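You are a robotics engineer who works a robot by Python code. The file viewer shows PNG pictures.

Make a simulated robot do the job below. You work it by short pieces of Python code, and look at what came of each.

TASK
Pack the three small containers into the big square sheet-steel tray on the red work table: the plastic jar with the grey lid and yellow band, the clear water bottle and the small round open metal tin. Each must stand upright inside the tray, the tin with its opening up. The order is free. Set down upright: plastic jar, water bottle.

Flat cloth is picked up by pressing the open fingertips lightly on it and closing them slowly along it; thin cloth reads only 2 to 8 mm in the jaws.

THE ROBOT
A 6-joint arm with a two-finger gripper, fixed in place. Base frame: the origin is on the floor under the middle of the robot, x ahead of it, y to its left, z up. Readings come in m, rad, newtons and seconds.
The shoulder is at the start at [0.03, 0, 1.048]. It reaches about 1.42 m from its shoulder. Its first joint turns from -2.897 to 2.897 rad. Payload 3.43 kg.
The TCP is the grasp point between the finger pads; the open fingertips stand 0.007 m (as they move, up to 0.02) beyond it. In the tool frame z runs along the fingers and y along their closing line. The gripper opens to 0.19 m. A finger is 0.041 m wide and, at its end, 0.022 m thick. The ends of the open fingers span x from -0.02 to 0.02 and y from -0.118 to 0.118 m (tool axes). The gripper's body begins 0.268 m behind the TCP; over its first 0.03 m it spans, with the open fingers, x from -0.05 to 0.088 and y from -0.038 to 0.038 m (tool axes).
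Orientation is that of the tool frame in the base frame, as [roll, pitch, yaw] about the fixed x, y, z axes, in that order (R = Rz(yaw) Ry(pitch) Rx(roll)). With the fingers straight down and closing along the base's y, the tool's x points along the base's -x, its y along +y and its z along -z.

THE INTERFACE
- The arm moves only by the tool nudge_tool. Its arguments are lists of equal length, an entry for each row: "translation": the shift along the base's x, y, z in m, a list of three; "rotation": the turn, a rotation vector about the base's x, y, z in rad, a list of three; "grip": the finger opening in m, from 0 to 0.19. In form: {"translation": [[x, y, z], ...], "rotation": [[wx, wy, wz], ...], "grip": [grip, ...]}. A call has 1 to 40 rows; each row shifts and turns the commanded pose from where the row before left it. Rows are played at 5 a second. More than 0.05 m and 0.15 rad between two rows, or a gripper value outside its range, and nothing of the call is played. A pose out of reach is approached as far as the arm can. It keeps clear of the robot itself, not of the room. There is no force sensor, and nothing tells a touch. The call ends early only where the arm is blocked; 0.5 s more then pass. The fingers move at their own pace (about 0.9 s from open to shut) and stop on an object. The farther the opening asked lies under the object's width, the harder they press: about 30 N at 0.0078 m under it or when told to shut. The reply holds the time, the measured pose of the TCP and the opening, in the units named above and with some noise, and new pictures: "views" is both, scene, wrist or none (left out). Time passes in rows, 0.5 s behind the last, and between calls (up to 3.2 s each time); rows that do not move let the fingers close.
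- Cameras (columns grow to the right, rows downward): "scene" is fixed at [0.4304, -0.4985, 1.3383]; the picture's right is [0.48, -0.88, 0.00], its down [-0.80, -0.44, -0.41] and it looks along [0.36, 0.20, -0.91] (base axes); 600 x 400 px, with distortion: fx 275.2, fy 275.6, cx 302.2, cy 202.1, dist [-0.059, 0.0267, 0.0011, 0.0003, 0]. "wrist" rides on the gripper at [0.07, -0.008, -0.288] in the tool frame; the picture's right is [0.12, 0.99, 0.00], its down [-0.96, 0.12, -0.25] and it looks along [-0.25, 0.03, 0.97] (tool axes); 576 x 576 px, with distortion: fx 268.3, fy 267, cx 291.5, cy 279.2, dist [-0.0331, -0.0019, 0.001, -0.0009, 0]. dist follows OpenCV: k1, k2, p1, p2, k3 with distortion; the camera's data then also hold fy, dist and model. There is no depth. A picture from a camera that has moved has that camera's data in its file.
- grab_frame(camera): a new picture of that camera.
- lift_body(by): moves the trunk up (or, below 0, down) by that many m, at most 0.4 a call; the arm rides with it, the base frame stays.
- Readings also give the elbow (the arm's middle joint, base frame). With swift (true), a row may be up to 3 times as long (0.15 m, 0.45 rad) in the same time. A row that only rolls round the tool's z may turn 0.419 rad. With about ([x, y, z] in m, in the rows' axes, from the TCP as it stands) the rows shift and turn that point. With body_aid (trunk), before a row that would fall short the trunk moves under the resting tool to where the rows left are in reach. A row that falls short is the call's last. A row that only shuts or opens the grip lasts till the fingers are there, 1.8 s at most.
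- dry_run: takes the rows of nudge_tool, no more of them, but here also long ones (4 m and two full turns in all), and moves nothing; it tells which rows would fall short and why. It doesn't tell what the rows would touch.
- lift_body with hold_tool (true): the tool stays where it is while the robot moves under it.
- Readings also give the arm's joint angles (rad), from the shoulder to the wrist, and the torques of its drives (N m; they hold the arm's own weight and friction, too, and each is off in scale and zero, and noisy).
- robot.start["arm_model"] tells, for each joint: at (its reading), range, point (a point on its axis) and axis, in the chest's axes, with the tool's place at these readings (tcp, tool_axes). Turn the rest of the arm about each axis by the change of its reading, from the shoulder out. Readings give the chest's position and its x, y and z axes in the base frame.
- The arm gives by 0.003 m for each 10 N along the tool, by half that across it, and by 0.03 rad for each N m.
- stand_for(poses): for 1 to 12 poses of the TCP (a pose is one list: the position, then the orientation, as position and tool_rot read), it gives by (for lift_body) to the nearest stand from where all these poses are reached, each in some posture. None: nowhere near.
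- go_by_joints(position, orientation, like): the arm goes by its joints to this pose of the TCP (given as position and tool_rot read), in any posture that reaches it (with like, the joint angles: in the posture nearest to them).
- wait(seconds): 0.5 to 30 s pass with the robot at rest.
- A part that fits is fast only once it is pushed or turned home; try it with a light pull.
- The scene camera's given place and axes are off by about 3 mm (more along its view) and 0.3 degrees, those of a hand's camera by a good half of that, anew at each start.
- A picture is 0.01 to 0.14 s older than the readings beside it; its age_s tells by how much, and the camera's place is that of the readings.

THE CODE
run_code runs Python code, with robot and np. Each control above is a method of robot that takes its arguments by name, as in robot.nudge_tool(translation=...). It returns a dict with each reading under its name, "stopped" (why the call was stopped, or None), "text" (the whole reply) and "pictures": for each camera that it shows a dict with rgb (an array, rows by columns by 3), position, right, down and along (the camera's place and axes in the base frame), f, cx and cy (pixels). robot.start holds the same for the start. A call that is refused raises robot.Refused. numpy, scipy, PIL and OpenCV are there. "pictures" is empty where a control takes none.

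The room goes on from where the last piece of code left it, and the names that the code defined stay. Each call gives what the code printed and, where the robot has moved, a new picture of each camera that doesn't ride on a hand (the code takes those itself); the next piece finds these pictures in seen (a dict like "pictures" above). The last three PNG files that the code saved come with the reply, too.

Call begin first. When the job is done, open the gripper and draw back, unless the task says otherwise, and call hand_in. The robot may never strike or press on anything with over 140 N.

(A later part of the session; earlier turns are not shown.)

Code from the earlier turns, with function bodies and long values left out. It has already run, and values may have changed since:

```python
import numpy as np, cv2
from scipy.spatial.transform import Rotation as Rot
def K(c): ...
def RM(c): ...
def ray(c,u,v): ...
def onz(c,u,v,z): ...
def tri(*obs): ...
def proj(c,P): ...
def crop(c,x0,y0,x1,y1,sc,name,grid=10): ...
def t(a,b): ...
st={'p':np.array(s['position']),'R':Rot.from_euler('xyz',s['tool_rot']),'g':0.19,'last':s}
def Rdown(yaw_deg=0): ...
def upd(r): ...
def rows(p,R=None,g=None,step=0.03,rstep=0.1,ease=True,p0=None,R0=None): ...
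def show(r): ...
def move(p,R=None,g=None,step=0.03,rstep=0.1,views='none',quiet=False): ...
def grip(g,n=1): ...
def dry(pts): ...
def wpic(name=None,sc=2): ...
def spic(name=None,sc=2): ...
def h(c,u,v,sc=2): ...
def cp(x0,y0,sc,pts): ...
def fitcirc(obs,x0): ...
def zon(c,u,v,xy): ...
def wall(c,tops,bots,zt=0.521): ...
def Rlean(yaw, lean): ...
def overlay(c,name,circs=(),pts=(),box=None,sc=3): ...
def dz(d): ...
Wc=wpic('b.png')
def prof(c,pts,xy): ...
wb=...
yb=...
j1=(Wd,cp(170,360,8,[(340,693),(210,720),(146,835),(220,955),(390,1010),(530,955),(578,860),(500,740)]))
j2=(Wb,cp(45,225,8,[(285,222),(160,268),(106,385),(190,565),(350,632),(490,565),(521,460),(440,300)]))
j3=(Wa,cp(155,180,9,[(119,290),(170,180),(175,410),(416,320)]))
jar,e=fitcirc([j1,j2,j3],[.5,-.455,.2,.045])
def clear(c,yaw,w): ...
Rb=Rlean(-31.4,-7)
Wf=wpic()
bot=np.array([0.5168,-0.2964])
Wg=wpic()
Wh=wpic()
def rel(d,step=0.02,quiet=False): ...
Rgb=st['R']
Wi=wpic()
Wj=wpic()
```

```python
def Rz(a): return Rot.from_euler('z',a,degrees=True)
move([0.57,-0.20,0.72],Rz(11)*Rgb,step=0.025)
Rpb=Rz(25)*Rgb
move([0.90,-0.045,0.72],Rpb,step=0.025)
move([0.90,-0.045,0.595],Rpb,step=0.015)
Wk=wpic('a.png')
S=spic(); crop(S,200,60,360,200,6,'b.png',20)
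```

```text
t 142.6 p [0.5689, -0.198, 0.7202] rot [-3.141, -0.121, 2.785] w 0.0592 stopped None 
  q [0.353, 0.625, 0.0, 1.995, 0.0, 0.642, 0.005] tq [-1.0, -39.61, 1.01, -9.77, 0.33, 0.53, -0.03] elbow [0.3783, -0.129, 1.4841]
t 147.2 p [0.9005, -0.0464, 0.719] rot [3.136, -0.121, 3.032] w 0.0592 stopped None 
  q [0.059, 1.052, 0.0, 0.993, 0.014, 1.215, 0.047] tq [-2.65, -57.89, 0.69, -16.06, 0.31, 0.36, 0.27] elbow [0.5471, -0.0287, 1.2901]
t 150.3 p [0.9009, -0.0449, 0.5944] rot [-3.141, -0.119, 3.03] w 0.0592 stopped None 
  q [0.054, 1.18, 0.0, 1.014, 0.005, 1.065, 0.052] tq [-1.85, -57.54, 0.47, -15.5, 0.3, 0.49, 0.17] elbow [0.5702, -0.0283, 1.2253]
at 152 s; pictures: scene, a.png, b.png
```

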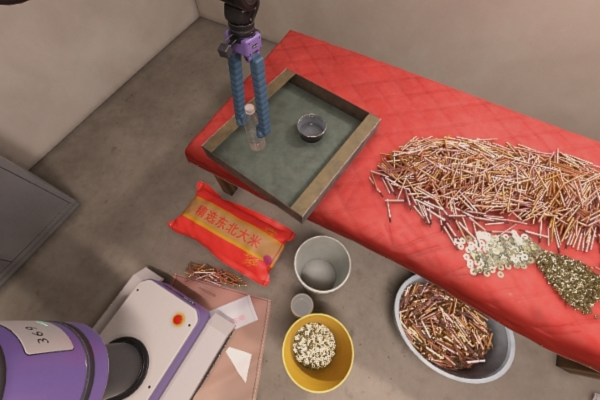

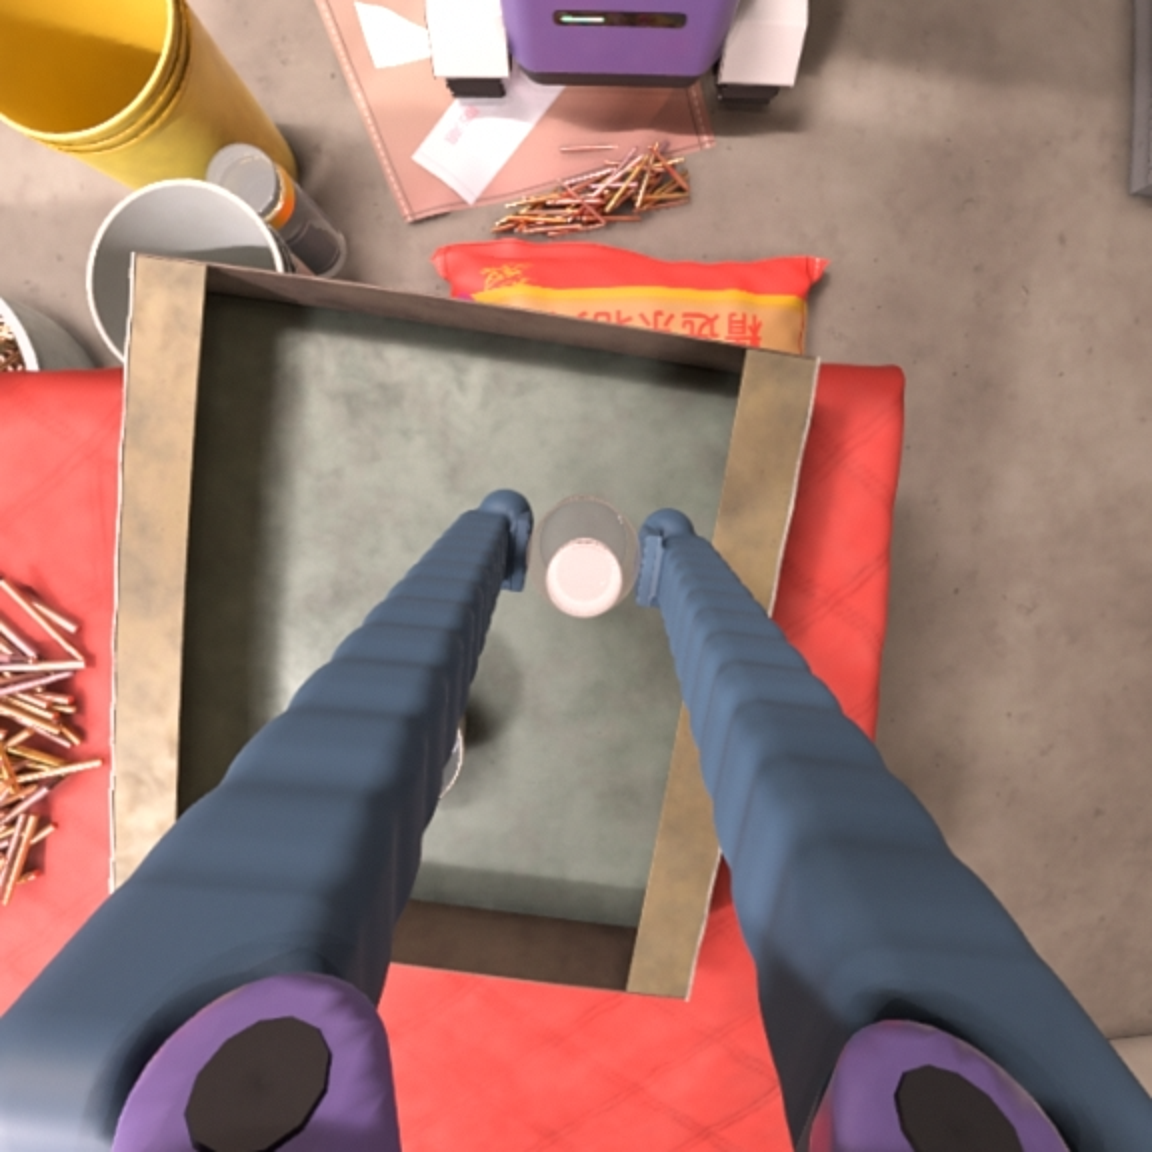

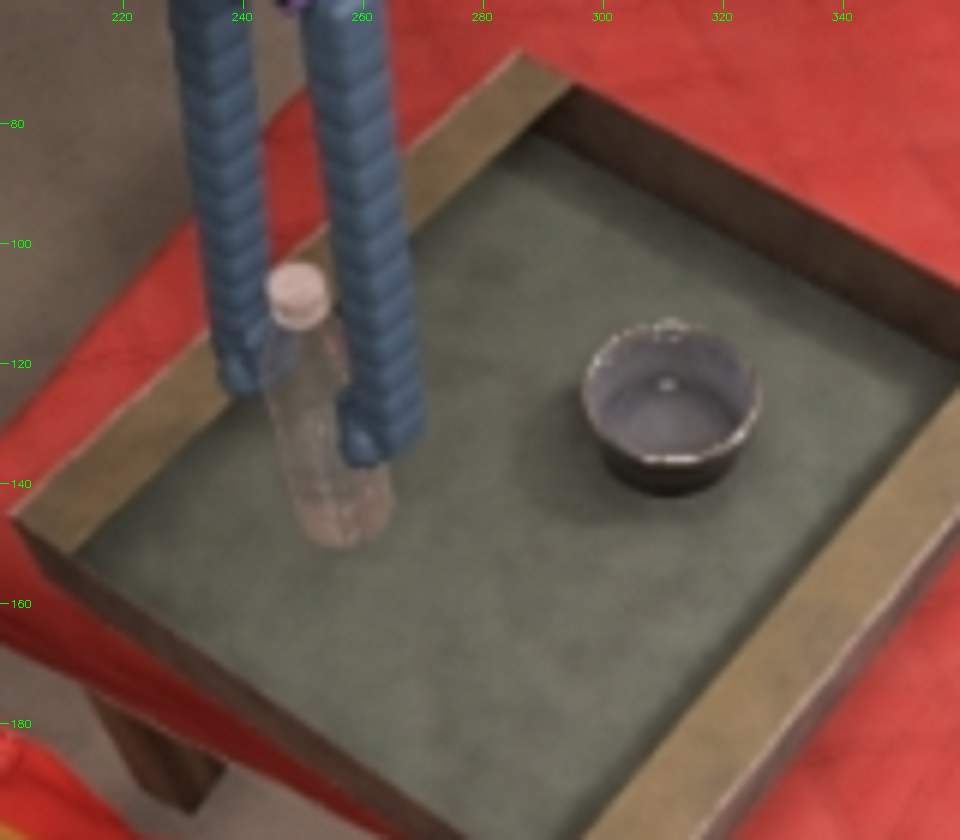

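```python
def touch(n,thr=3.0,step=0.002):
    base=[]
    for i in range(n):
        r=dz(-step); tq=r['joint torques'][1]+r['joint torques'][3]
        if i>=2 and tq-np.mean(base)>thr: print('touch',tq-np.mean(base)); return True
        base.append(tq)
    return False
dz(-0.006)
touch(14,4.0)
Wl=wpic(); crop(Wl,170,170,410,370,4,'a.png',20)
```

```text
z 0.5885 rot [-3.138, -0.12, 3.03] w 0.0592 tq [-1.62, -59.35, 0.79, -15.93, 0.43, 0.57, 0.12] None
z 0.5869 rot [-3.138, -0.12, 3.03] w 0.0592 tq [-1.22, -58.97, 0.87, -14.69, 0.42, 0.64, 0.22] None
z 0.5843 rot [-3.138, -0.12, 3.03] w 0.0592 tq [-2.44, -59.19, 0.0, -15.73, 0.33, 0.72, 0.16] None
z 0.5825 rot [-3.141, -0.121, 3.032] w 0.0592 tq [-1.85, -59.82, 0.41, -15.18, 0.38, 0.48, 0.09] None
z 0.5812 rot [-3.139, -0.121, 3.032] w 0.0592 tq [-2.52, -58.16, -0.04, -16.33, 0.25, 0.72, 0.18] None
z 0.5788 rot [-3.14, -0.118, 3.032] w 0.0592 tq [-1.38, -58.88, 0.35, -15.39, 0.38, 0.56, 0.18] None
z 0.5764 rot [-3.141, -0.12, 3.028] w 0.0592 tq [-1.16, -59.97, 1.31, -15.35, 0.67, 0.43, 0.12] None
z 0.5755 rot [-3.14, -0.118, 3.029] w 0.0592 tq [-1.32, -58.78, -0.83, -15.32, 0.36, 0.56, 0.18] None
z 0.5730 rot [-3.139, -0.12, 3.029] w 0.0592 tq [-2.31, -61.16, 1.22, -14.9, 0.3, 0.64, 0.15] None
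z 0.5730 rot [-3.141, -0.118, 3.031] w 0.0592 tq [-2.36, -56.49, 0.32, -13.3, 0.19, -0.21, 0.12] None
touch 4.937499999999986
at 165 s; pictures: scene, a.png
```

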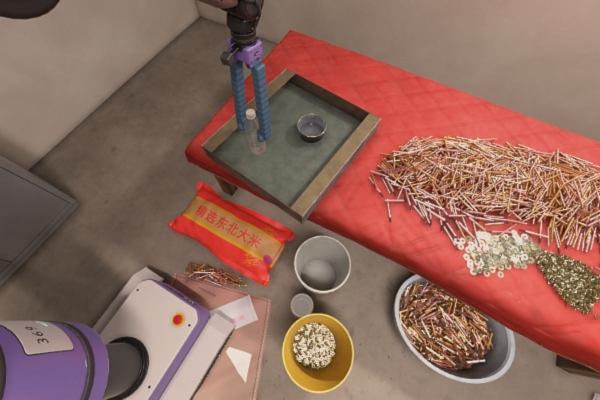

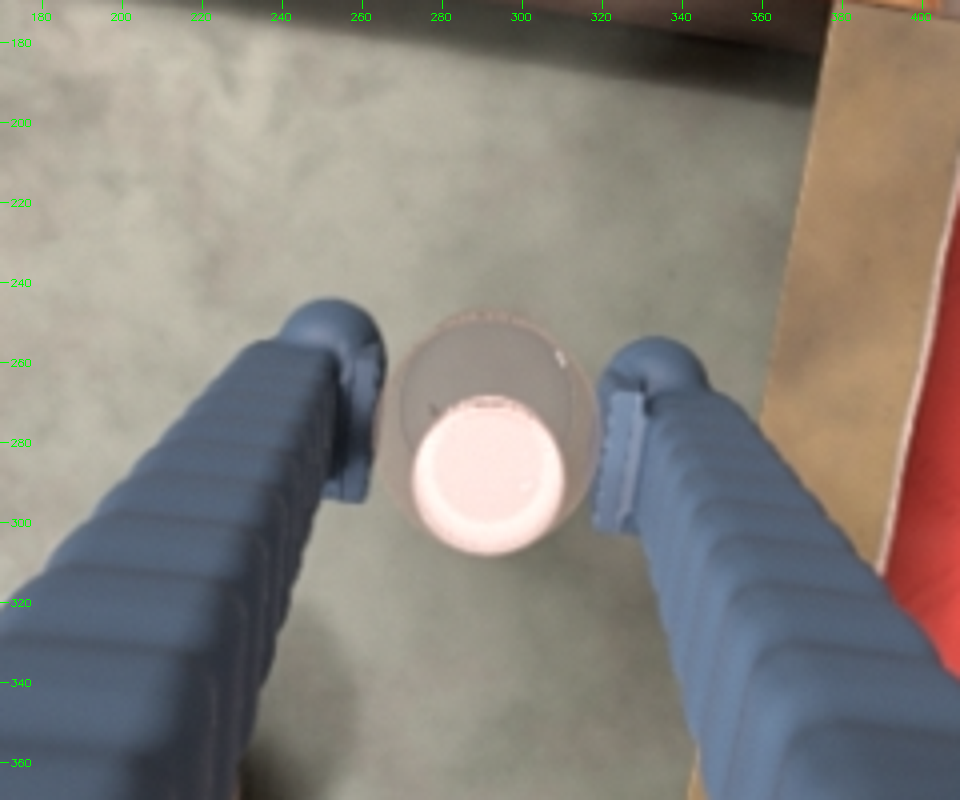

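```python
grip(0.058);grip(0.063);grip(0.07);grip(0.10)
Wm=wpic(); crop(Wm,170,170,410,370,4,'a.png',20)
rel([0,0,0.17],0.02)
wpic('b.png')
```

```text
t 169.6 p [0.9003, -0.0446, 0.5727] rot [-3.14, -0.124, 3.03] w 0.0608 stopped None 
  q [0.054, 1.211, 0.0, 0.997, 0.007, 1.056, 0.052] tq [-1.52, -56.0, 0.03, -13.36, -0.29, 0.05, 0.1] elbow [0.5795, -0.0295, 1.2061]
t 170.5 p [0.9009, -0.0454, 0.5708] rot [-3.14, -0.124, 3.03] w 0.0634 stopped None 
  q [0.054, 1.213, 0.0, 0.997, 0.007, 1.054, 0.054] tq [-1.22, -56.9, 0.78, -13.98, 0.0, 0.29, 0.13] elbow [0.5779, -0.0291, 1.2037]
t 171.4 p [0.9006, -0.0459, 0.5708] rot [-3.14, -0.124, 3.03] w 0.0704 stopped None 
  q [0.054, 1.213, 0.0, 0.997, 0.005, 1.056, 0.054] tq [-2.53, -57.01, 1.42, -15.48, 0.42, 0.39, 0.07] elbow [0.5779, -0.0291, 1.2037]
t 172.4 p [0.9005, -0.0454, 0.5709] rot [-3.14, -0.126, 3.032] w 0.1001 stopped None 
  q [0.054, 1.215, 0.0, 0.993, 0.005, 1.058, 0.054] tq [-2.16, -58.65, 1.07, -14.09, 0.3, 0.25, 0.22] elbow [0.5779, -0.0291, 1.2037]
t 176.9 p [0.9006, -0.0458, 0.7403] rot [-3.14, -0.126, 3.032] w 0.1001 stopped None 
  q [0.054, 1.037, 0.0, 0.977, 0.005, 1.25, 0.054] tq [-2.54, -56.18, 1.14, -15.81, 0.11, 0.46, 0.08] elbow [0.5442, -0.0276, 1.2994]
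at 178 s; pictures: scene, a.png, b.png
```

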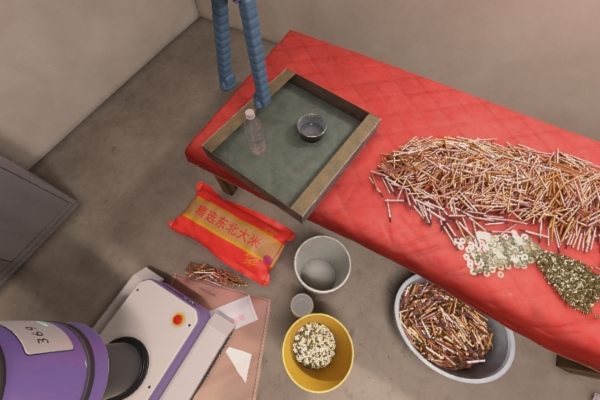

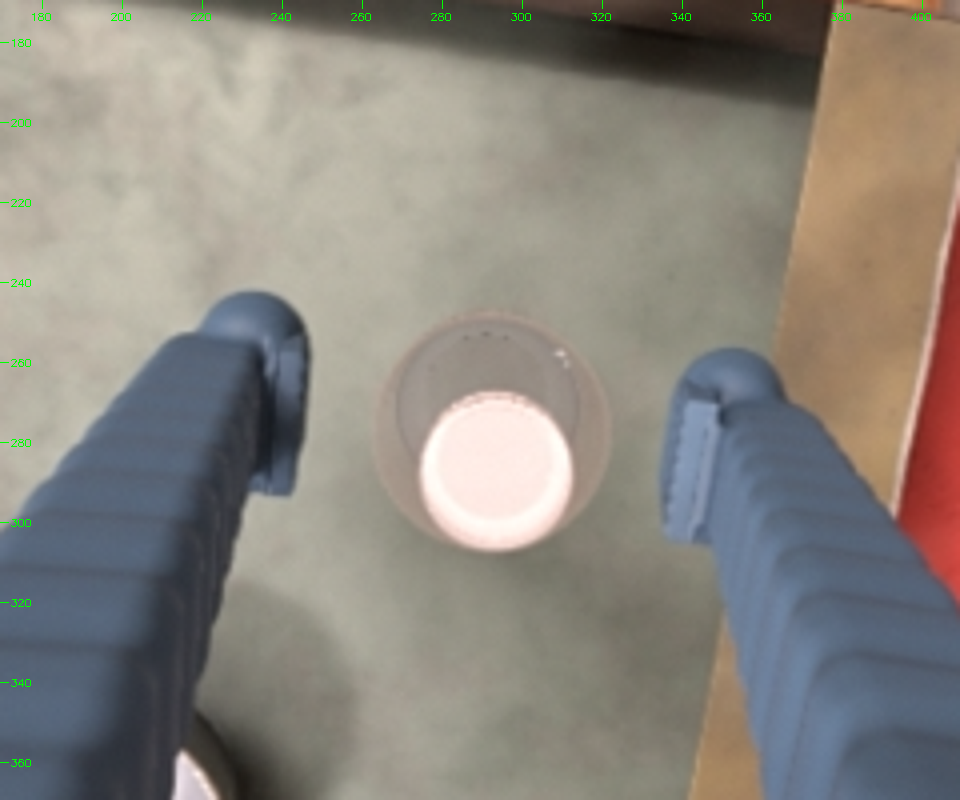

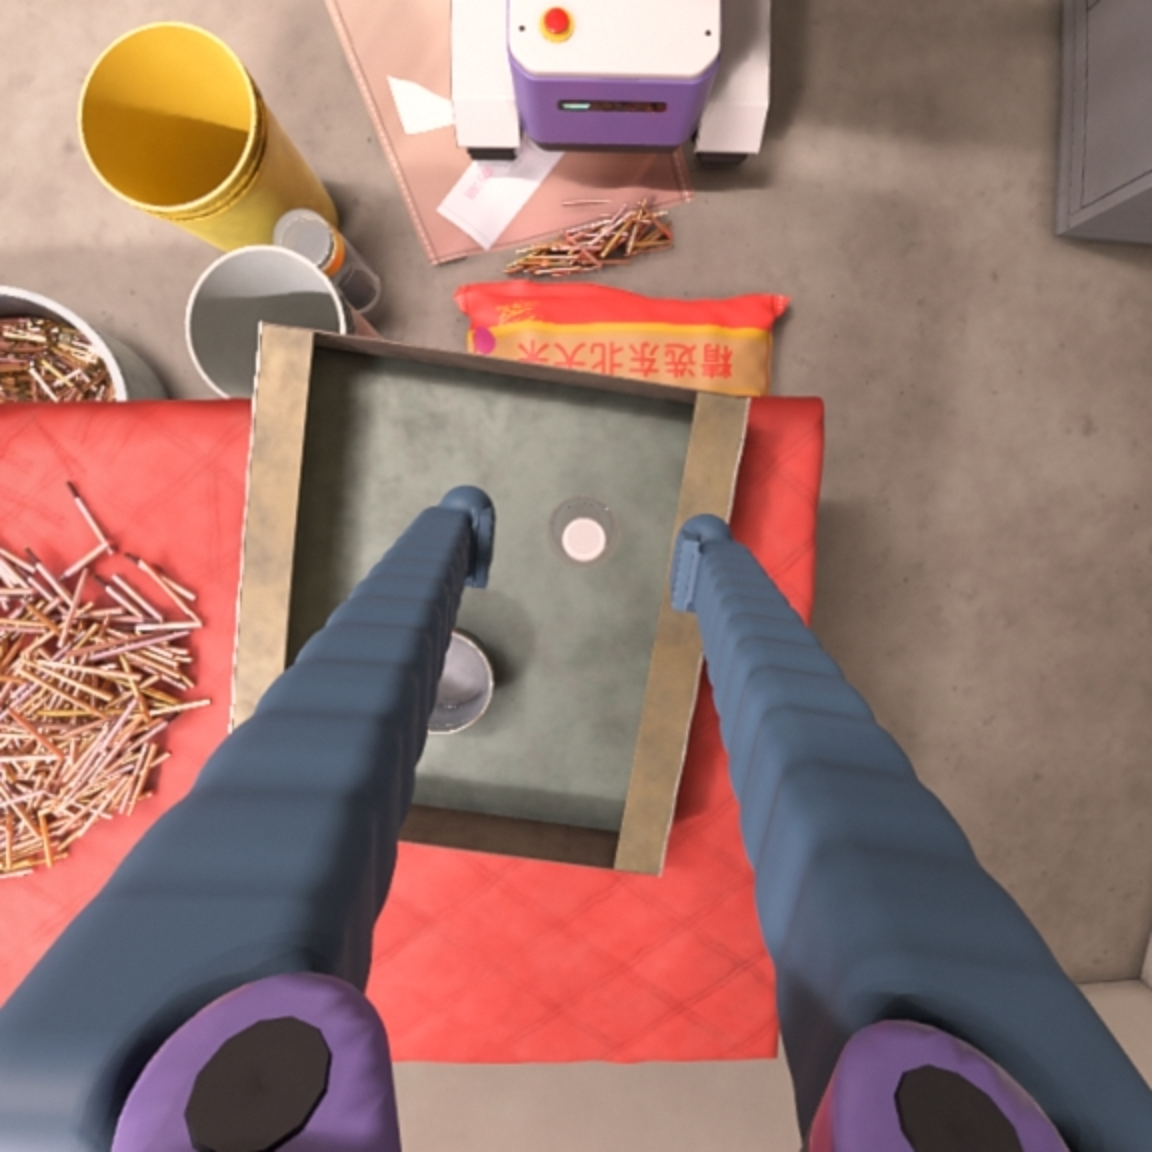

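```python
Rj=Rdown(29)
J=jar[:2].copy()
dry([([0.60,-0.22,0.70],Rdown(0)),([0.57,-0.31,0.36],Rj),([*J,0.35],Rj),([*J,0.14],Rj),([*J,0.16],Rj),([0.50,-0.40,0.2],Rj),([0.56,-0.30,0.3],Rj),([0.58,-0.22,0.74],Rj),([0.87,-0.21,0.74],Rdown(60)),([0.87,-0.21,0.59],Rdown(60))])
move([0.60,-0.22,0.70],Rdown(0),g=0.118)
move([0.57,-0.31,0.37],Rj)
Wn=wpic('a.png')
move([*J,0.355],Rj,step=0.02)
Wo=wpic()
overlay(Wo,'b.png',[tuple(wb[0]),tuple(yb[0]),tuple(jar)],[st['p']],(0,60,576,500),2)
```

```text
every row is in reach
t 185.3 p [0.5983, -0.2205, 0.7007] rot [3.14, 0.004, 3.135] w 0.1185 stopped None 
  q [0.372, 0.632, 0.0, 2.04, 0.009, 0.466, -0.374] tq [-1.39, -38.1, 0.11, -9.44, 0.3, 0.12, 0.05] elbow [0.3793, -0.1384, 1.48]
t 189.1 p [0.5704, -0.3078, 0.3687] rot [-3.141, -0.005, -2.633] w 0.1185 stopped None 
  q [0.515, 1.201, 0.0, 1.873, -0.077, 0.07, -0.948] tq [-1.32, -48.35, 0.54, -3.33, 0.45, 0.08, -0.23] elbow [0.5066, -0.2704, 1.2128]
t 193.5 p [0.4939, -0.4644, 0.3576] rot [-3.141, 0.004, -2.632] w 0.1185 stopped None 
  q [0.791, 1.234, 0.0, 1.775, 0.047, 0.131, -1.346] tq [-1.25, -49.97, -0.17, -4.64, 0.59, 0.12, -0.15] elbow [0.4173, -0.3921, 1.1954]
at 194 s; pictures: scene, a.png, b.png
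```

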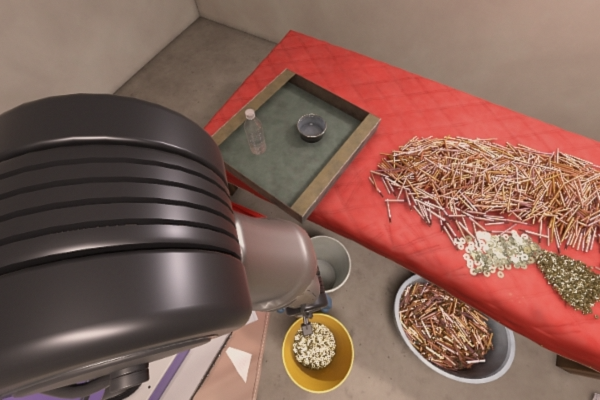

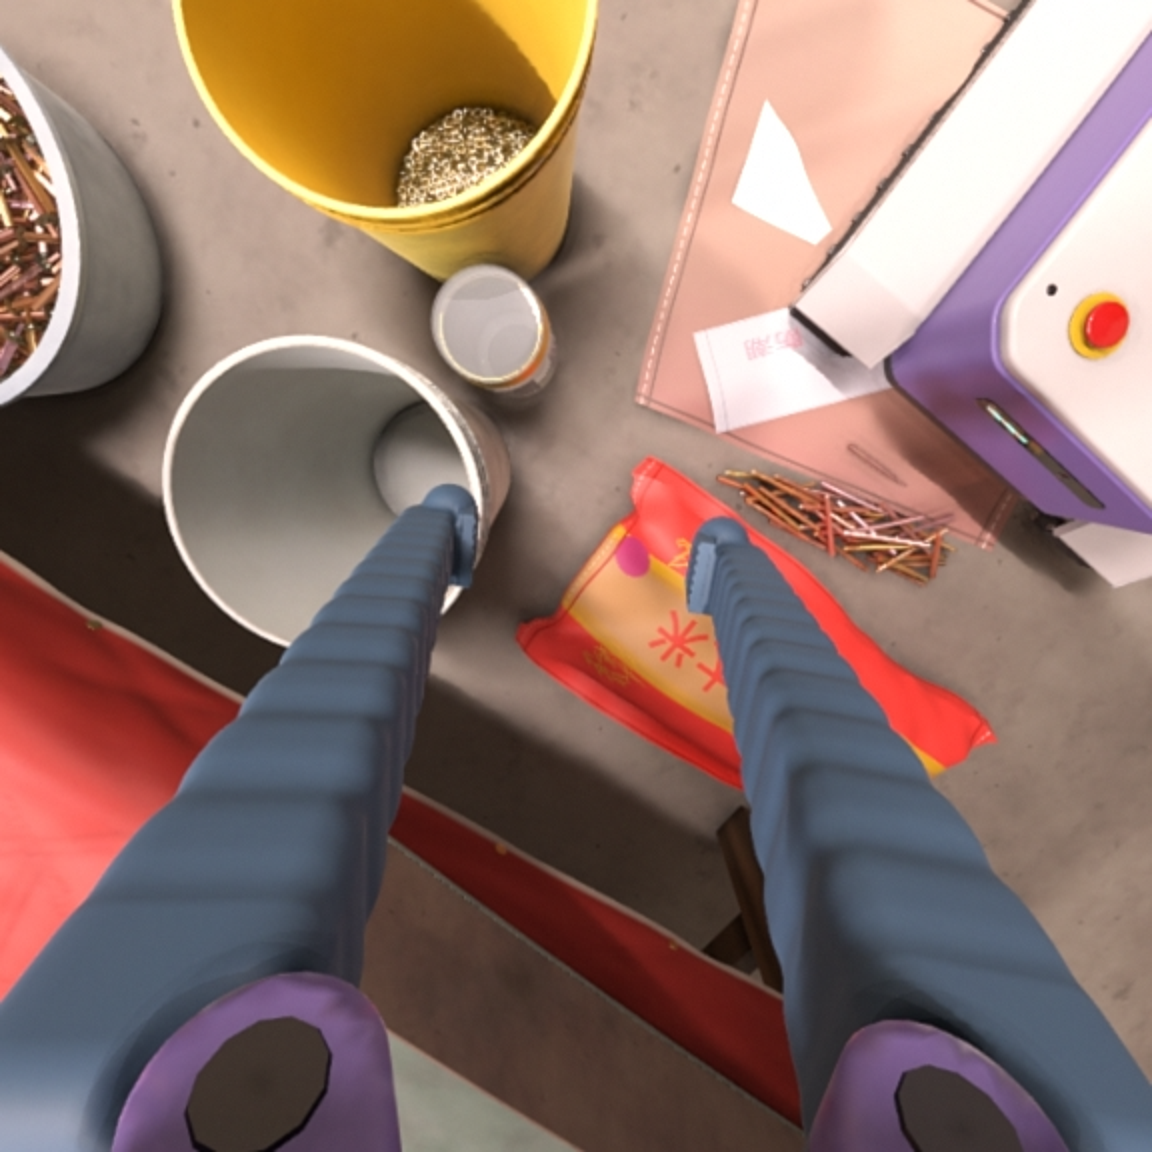

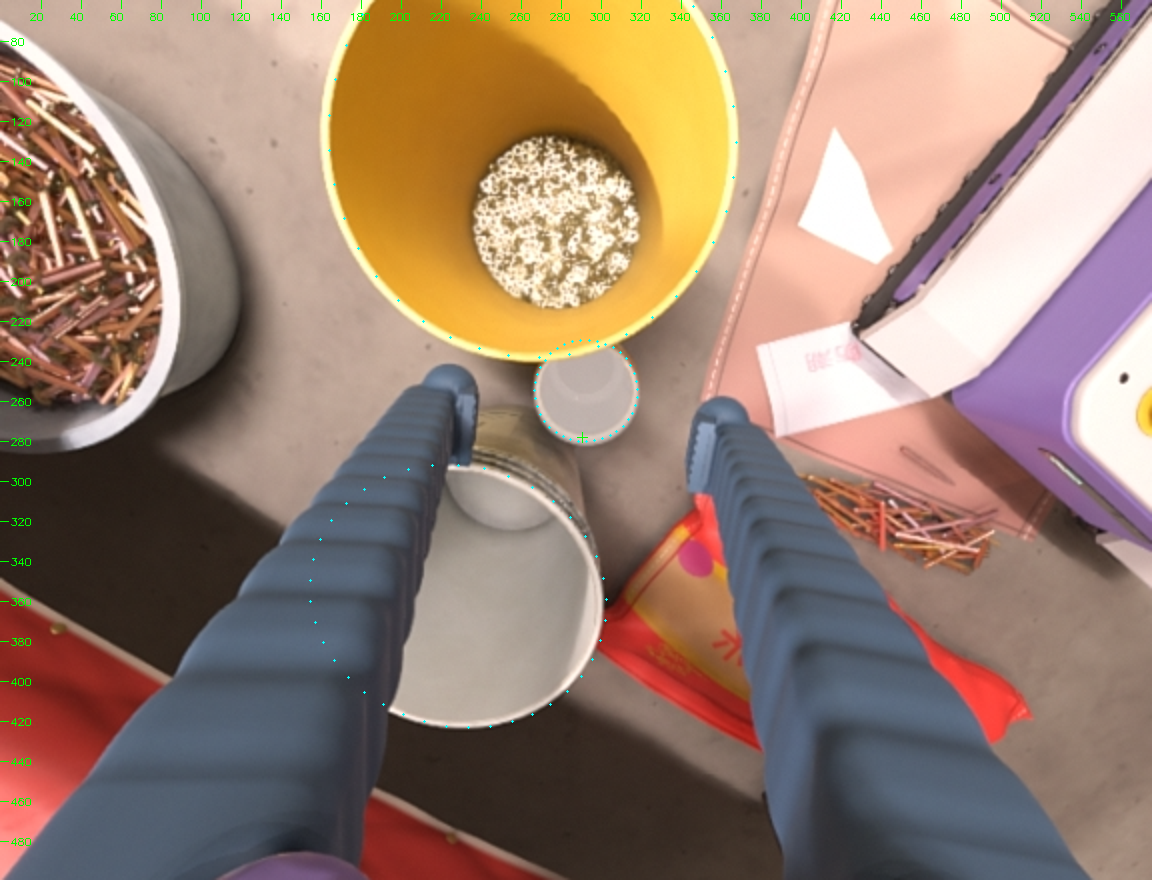

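```python
crop(Wo,190,200,350,330,7,'a.png',10); crop(Wn,150,80,310,250,7,'b.png',10)
def ho(p): return (p[0]+.5)/2-.5,60+(p[1]+.5)/2-.5
wb2=fitcirc([(Wo,[ho(p) for p in [(470,463),(540,482),(590,535),(604,600),(580,680),(470,728)]]),(Wn,[h(Wn,*p)[1:] for p in [(305,335),(200,378),(163,480),(215,603),(400,362),(462,425)]]),(Wc,[h(Wc,*p)[1:] for p in [(480,631),(611,750),(490,863),(352,765)]])],wb[0])
yb2=fitcirc([(Wo,[ho(p) for p in [(321,130),(360,255),(440,335),(530,361),(620,340),(700,270),(739,130)]]),(Wn,[h(Wn,*p)[1:] for p in [(173,10),(220,133),(320,205),(400,219),(500,187),(575,105)]]),(Wc,[h(Wc,*p)[1:] for p in [(140,349),(5,480),(190,668),(318,510)]])],yb[0])
print(wb,wb2);print(yb,yb2)
jar2=fitcirc([j1,j2,j3,(Wo,[ho(p) for p in [(535,393),(587,445),(638,395)]]),(Wn,[h(Wn,*p)[1:] for p in [(485,264),(432,320),(452,278)]])],jar);print(jar2)
def clear(c,yaw,t0,t1):
    R=Rdown(yaw).as_matrix();out=[]
    for b,_ in (wb2,yb2):
        out.append(round(float(min(np.linalg.norm(np.array(c[:2])+R[:2,0]*a-R[:2,1]*t_-b[:2])-b[3] for a in np.linspace(-.0205,.0205,5) for t_ in np.linspace(t0,t1,5))),4))
    return out
for yw in range(24,38,2): print(yw,clear(jar2[0],yw,0.055,0.085),clear(jar2[0],yw,0.035,0.075))
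```

```text
(array([ 0.6541, -0.456 ,  0.3114,  0.104 ]), np.float64(0.0015)) (array([ 0.6573, -0.4575,  0.3061,  0.1084]), np.float64(0.0013))
(array([ 0.3845, -0.58  ,  0.3069,  0.1177]), np.float64(0.0012)) (array([ 0.3847, -0.581 ,  0.3055,  0.1206]), np.float64(0.0012))
(array([ 0.4942, -0.46  ,  0.1975,  0.0434]), np.float64(0.0013))
24 [0.0211, 0.0082] [0.0211, 0.0082]
26 [0.0188, 0.0104] [0.0189, 0.0104]
28 [0.0163, 0.0124] [0.0163, 0.0124]
30 [0.0136, 0.0143] [0.0137, 0.0143]
32 [0.0107, 0.0163] [0.0111, 0.0159]
34 [0.0078, 0.0183] [0.0086, 0.0174]
36 [0.0049, 0.0203] [0.0061, 0.0186]
at 194 s; pictures: a.png, b.png
```

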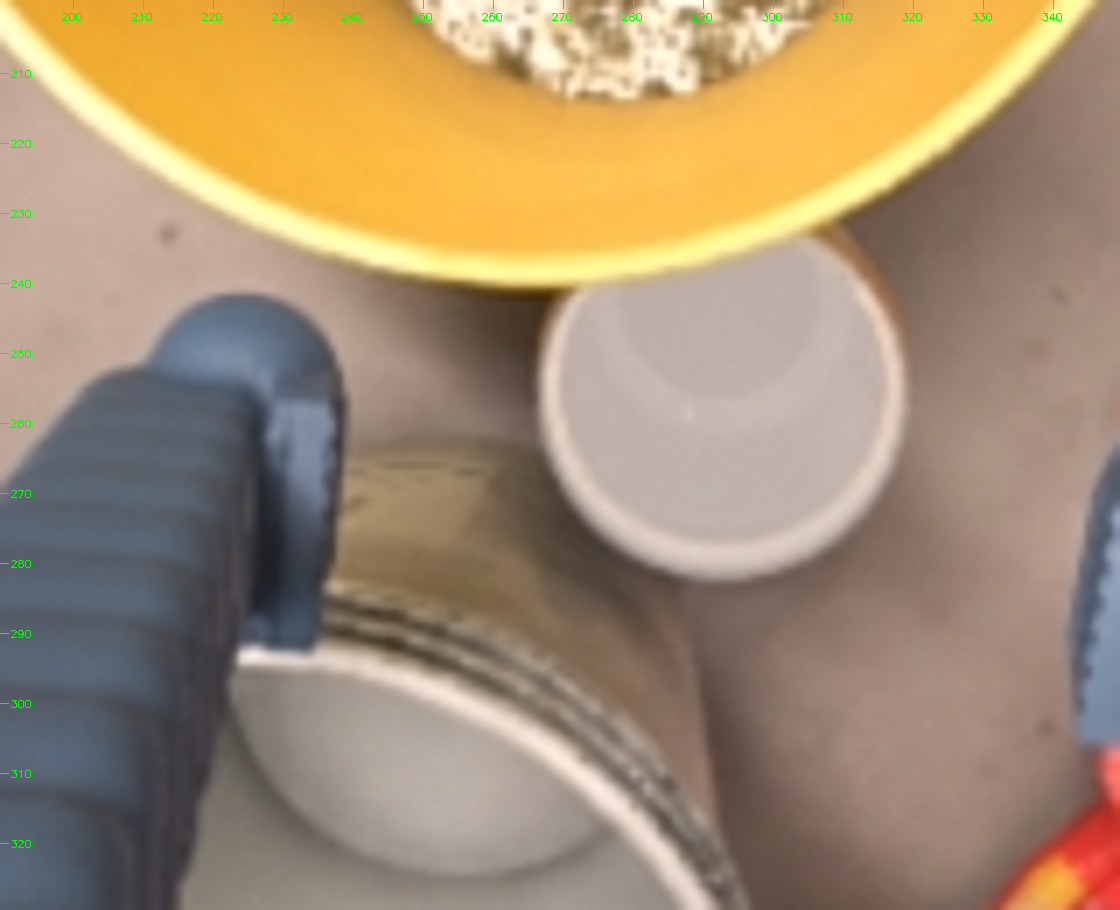

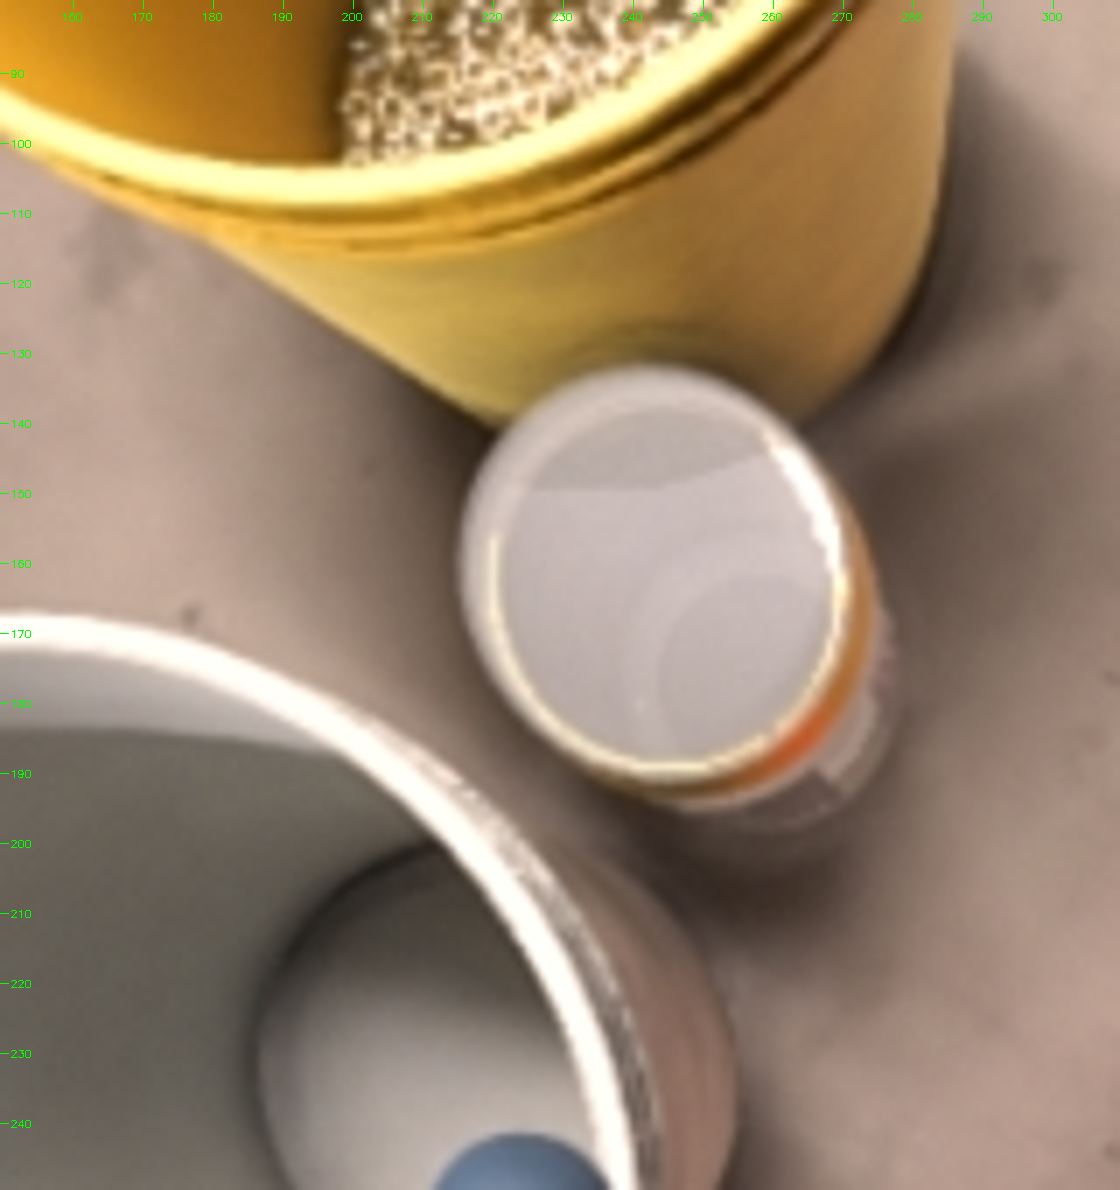

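```python
J=np.array([0.4942,-0.4602]);Rj=Rdown(29.7)
move([*J,0.345],Rj,step=0.01)
def vert(d,step=0.012):
    n=max(1,int(np.ceil(abs(d)/step))); wt=np.r_[0.3,0.7,np.ones(max(n-1,0)),0.7,0.3]; wt/=wt.sum()
    r=robot.nudge_tool(translation=[[0,0,d*w] for w in wt],rotation=[[0,0,0]]*len(wt),grip=[st['g']]*len(wt));upd(r);show(r)
    if r['stopped']: raise RuntimeError(r['text'])
vert(-0.04)
Wp=wpic(); overlay(Wp,'a.png',[tuple(wb2[0]),tuple(yb2[0]),tuple(jar2[0])],[st['p']],(170,180,410,360),5)
```

```text
t 199.6 p [0.4933, -0.4578, 0.3443] rot [3.14, 0.005, -2.623] w 0.1185 stopped None 
  q [0.782, 1.255, 0.0, 1.77, 0.031, 0.117, -1.333] tq [-1.61, -49.87, 1.36, -4.19, 0.16, 0.15, 0.06] elbow [0.4235, -0.3929, 1.183]
t 201.6 p [0.4928, -0.4579, 0.3032] rot [3.138, 0.005, -2.623] w 0.1185 stopped None 
  q [0.782, 1.325, 0.0, 1.716, 0.038, 0.101, -1.339] tq [-2.59, -50.47, 0.77, -3.6, 0.19, 0.2, 0.09] elbow [0.4277, -0.3988, 1.1426]
at 202 s; pictures: scene, a.png
```

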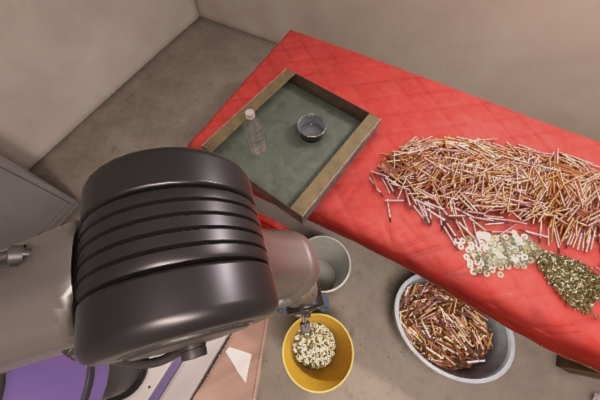

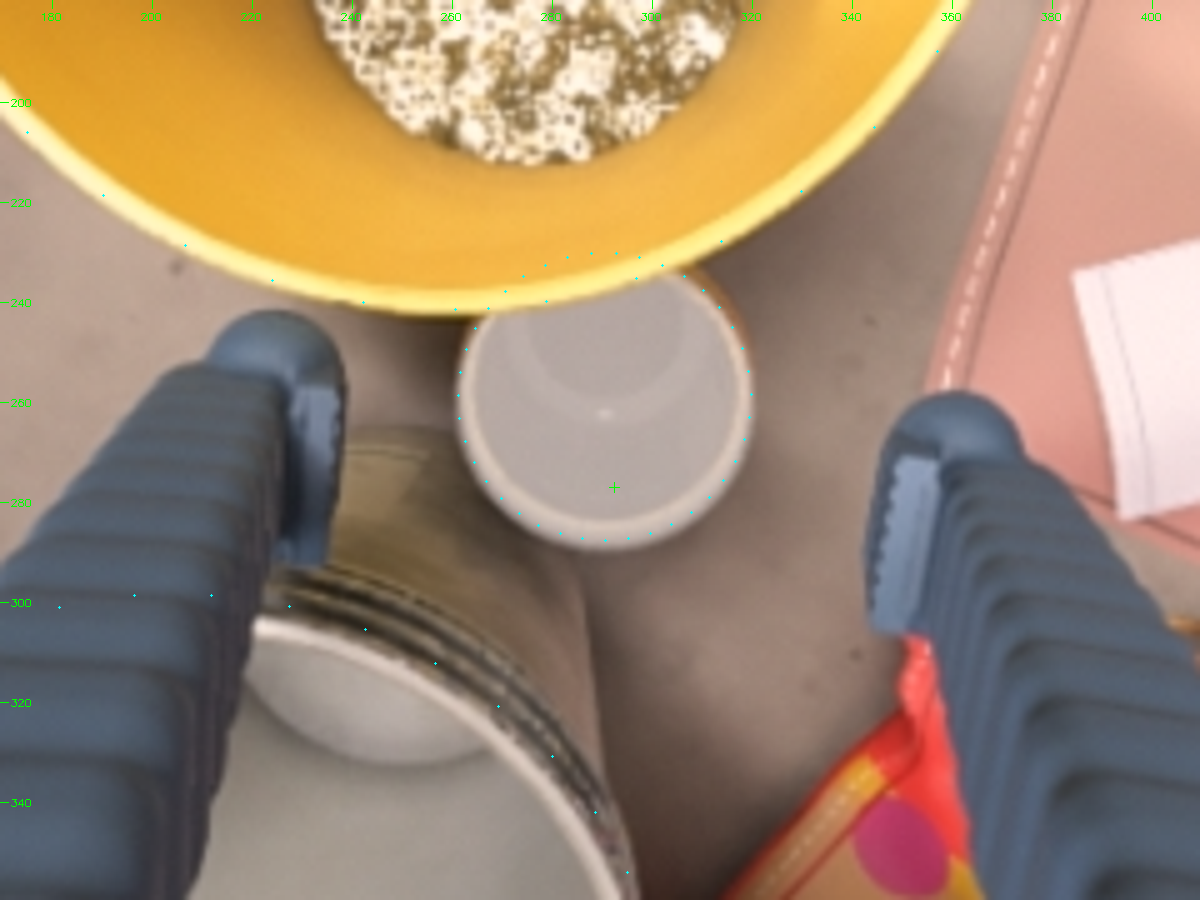

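```python
vert(-0.04);vert(-0.04)
Wq=wpic(); overlay(Wq,'a.png',[tuple(wb2[0]),tuple(yb2[0]),tuple(jar2[0])],[st['p']],(170,180,410,360),5)
```

```text
t 207.8 p [0.4935, -0.4594, 0.2619] rot [3.138, 0.005, -2.623] w 0.1185 stopped None 
  q [0.784, 1.395, 0.0, 1.66, 0.044, 0.089, -1.346] tq [-2.22, -51.25, 0.42, -2.92, 0.14, 0.26, 0.38] elbow [0.4318, -0.4014, 1.107]
t 210.0 p [0.4936, -0.4594, 0.2234] rot [3.138, 0.005, -2.623] w 0.1185 stopped None 
  q [0.782, 1.461, 0.0, 1.597, 0.045, 0.082, -1.346] tq [-1.02, -50.58, 0.62, -3.77, 0.33, -0.02, 0.09] elbow [0.4351, -0.4034, 1.0651]
at 211 s; pictures: scene, a.png
```

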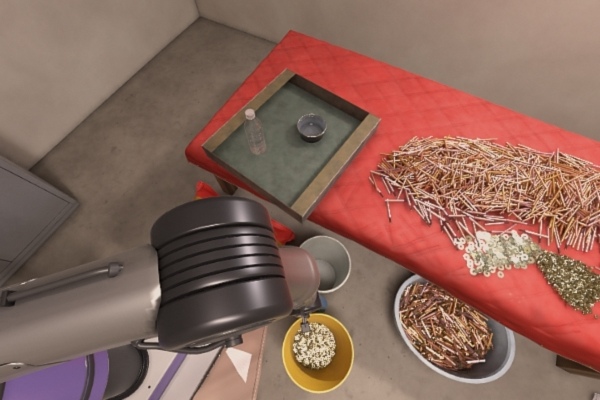

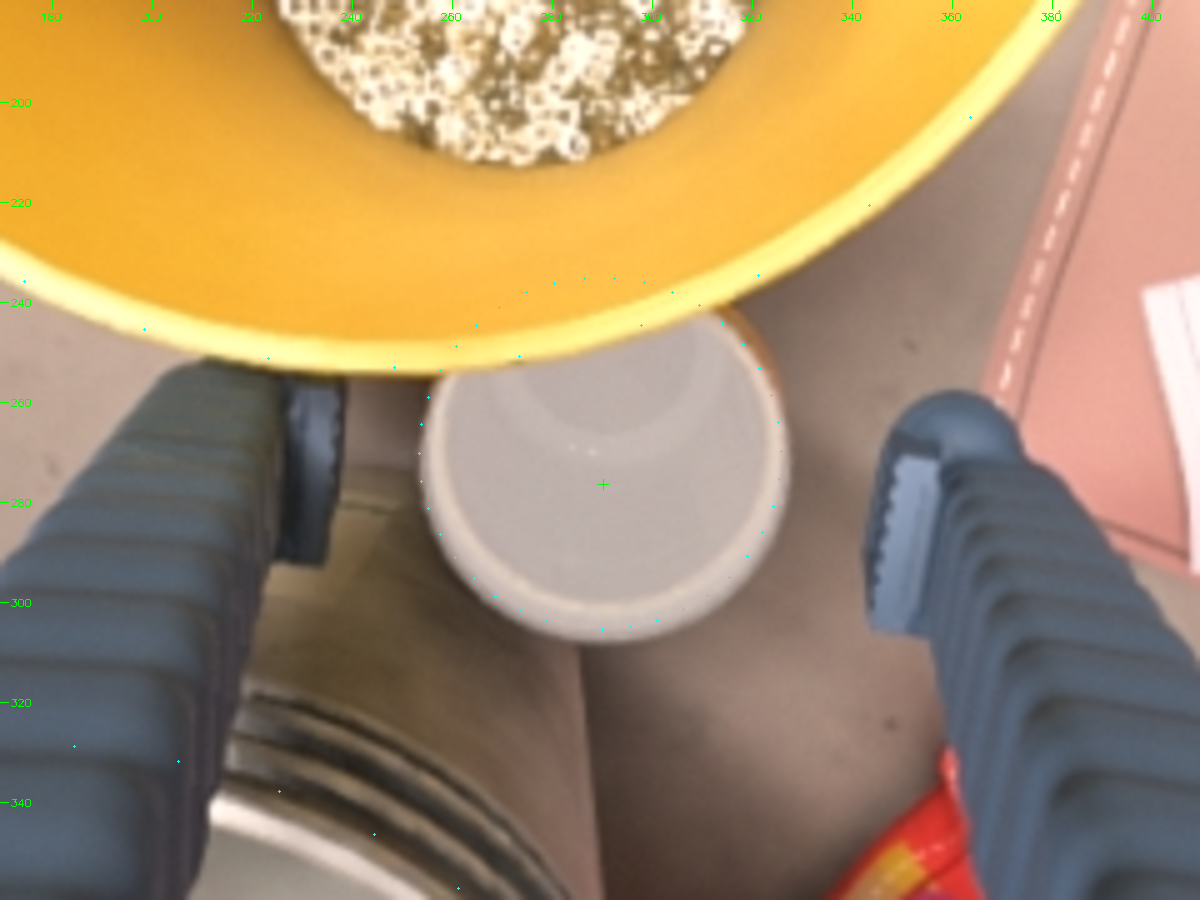

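```python
r=robot.nudge_tool(translation=[[0.002,0.001,0]],rotation=[[0,0,0]],grip=[st['g']]);upd(r)
vert(-0.04,0.01);vert(-0.04,0.01)
Wr=wpic(); overlay(Wr,'a.png',[tuple(wb2[0]),tuple(yb2[0]),tuple(jar2[0])],[st['p']],(150,180,430,420),4)
```

```text
t 217.4 p [0.4966, -0.4586, 0.1845] rot [3.14, 0.005, -2.623] w 0.1185 stopped None 
  q [0.778, 1.531, 0.0, 1.525, 0.045, 0.084, -1.342] tq [-2.23, -51.87, 1.93, -2.8, 0.37, 0.08, 0.22] elbow [0.4346, -0.4005, 1.0267]
t 219.5 p [0.4964, -0.4587, 0.1433] rot [3.138, 0.005, -2.623] w 0.1185 stopped None 
  q [0.78, 1.604, 0.0, 1.443, 0.04, 0.094, -1.339] tq [-1.59, -50.4, 0.35, -3.3, 0.43, 0.11, 0.21] elbow [0.4347, -0.3964, 0.9815]
at 220 s; pictures: scene, a.png
```

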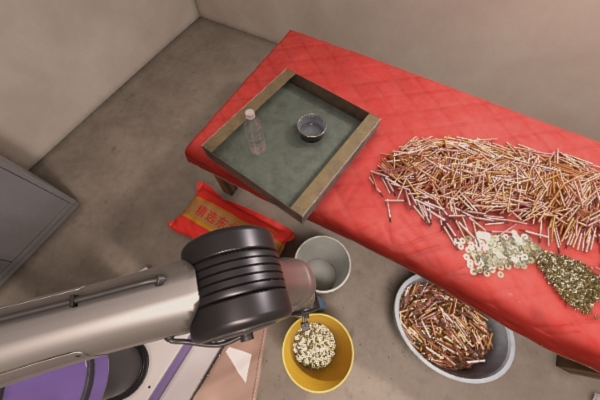

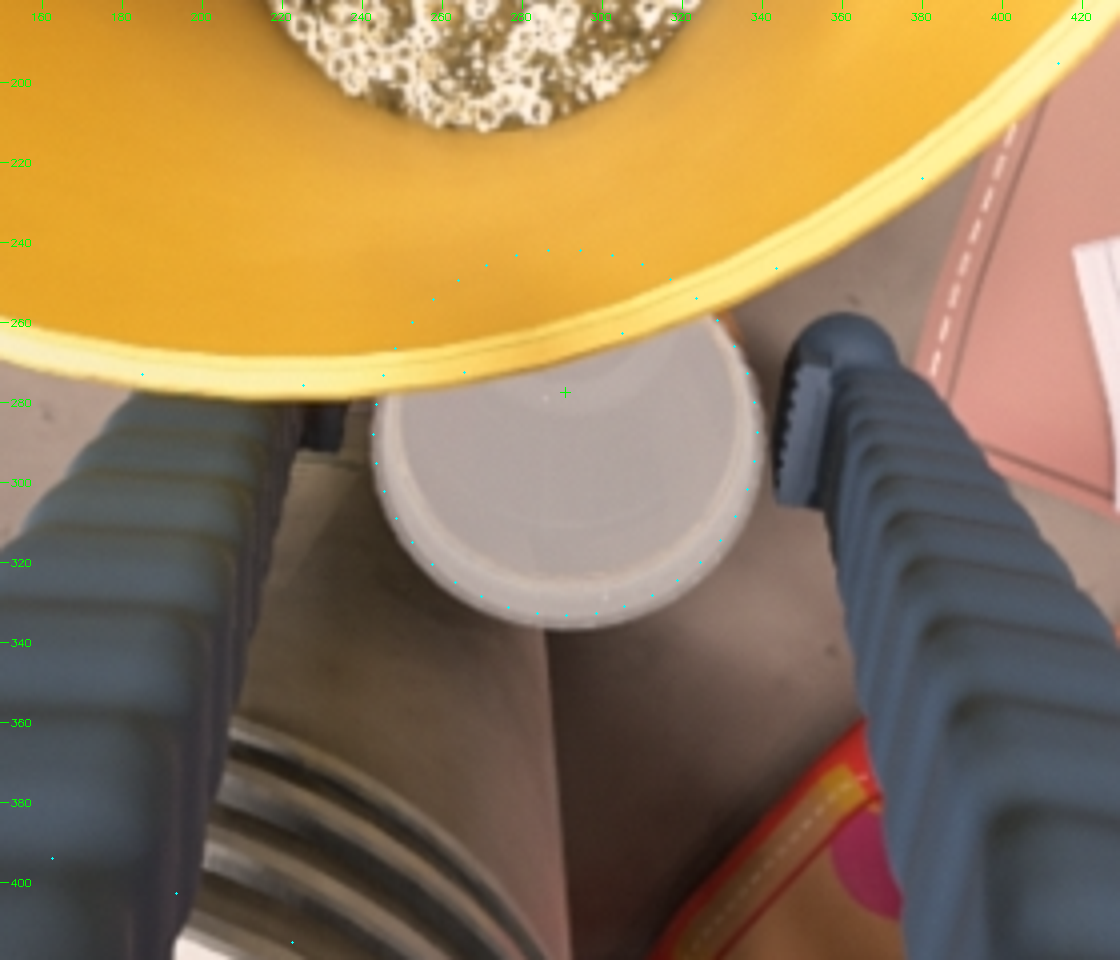

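```python
grip(0.105);grip(0.096);grip(0.088)
pgj=st['p'].copy();Rgj=st['R']
vert(0.02,0.006)
Ws=wpic(); crop(Ws,150,180,430,420,4,'a.png',20)
def leanin(p,deg): # turn so that the fingers point towards the robot, in the arm's plane
    a=np.arctan2(p[1],p[0]-0.03); return Rot.from_rotvec(np.radians(deg)*np.array([-np.sin(a),np.cos(a),0]))
p1=np.array([0.478,-0.4175,0.17]);p2=np.array([0.478,-0.4175,0.36]);p3=np.array([0.505,-0.33,0.42]);p4=np.array([0.57,-0.22,0.50]);p5=np.array([0.59,-0.21,0.74]);p6=np.array([0.87,-0.21,0.74])
Rpj=Rz(30)*Rgj
path=[(p1,leanin(p1,4)*Rgj),(p2,leanin(p2,4)*Rgj),(p3,leanin(p3,6)*Rgj),(p4,leanin(p4,6)*Rz(15)*Rgj),(p5,Rpj),(p6,Rpj),(p6-[0,0,0.145],Rpj)]
dry(path)
```

```text
t 224.5 p [0.4964, -0.4582, 0.1433] rot [-3.141, 0.002, -2.621] w 0.1051 stopped None 
  q [0.778, 1.604, 0.0, 1.445, 0.037, 0.093, -1.333] tq [-1.61, -50.41, -0.28, -4.41, 0.32, 0.26, 0.12] elbow [0.4347, -0.3964, 0.9815]
t 225.4 p [0.4965, -0.4583, 0.1432] rot [3.137, 0.002, -2.625] w 0.0969 stopped None 
  q [0.778, 1.604, 0.0, 1.445, 0.031, 0.093, -1.33] tq [-0.94, -51.33, 0.93, -4.14, 0.37, 0.29, 0.28] elbow [0.4363, -0.4028, 0.9831]
t 226.3 p [0.4966, -0.4583, 0.1432] rot [3.137, 0.002, -2.625] w 0.0969 stopped None 
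  q [0.778, 1.604, 0.0, 1.443, 0.026, 0.094, -1.323] tq [-1.36, -50.2, 0.4, -3.65, 0.28, -0.09, 0.15] elbow [0.4363, -0.4028, 0.9831]
t 228.3 p [0.4953, -0.4563, 0.1632] rot [3.14, 0.002, -2.621] w 0.0969 stopped None 
  q [0.778, 1.567, 0.0, 1.489, 0.03, 0.086, -1.326] tq [-1.46, -52.64, 0.91, -3.57, 0.03, 0.09, 0.19] elbow [0.4368, -0.4027, 1.0041]
every row is in reach
at 230 s; pictures: scene, a.png
```

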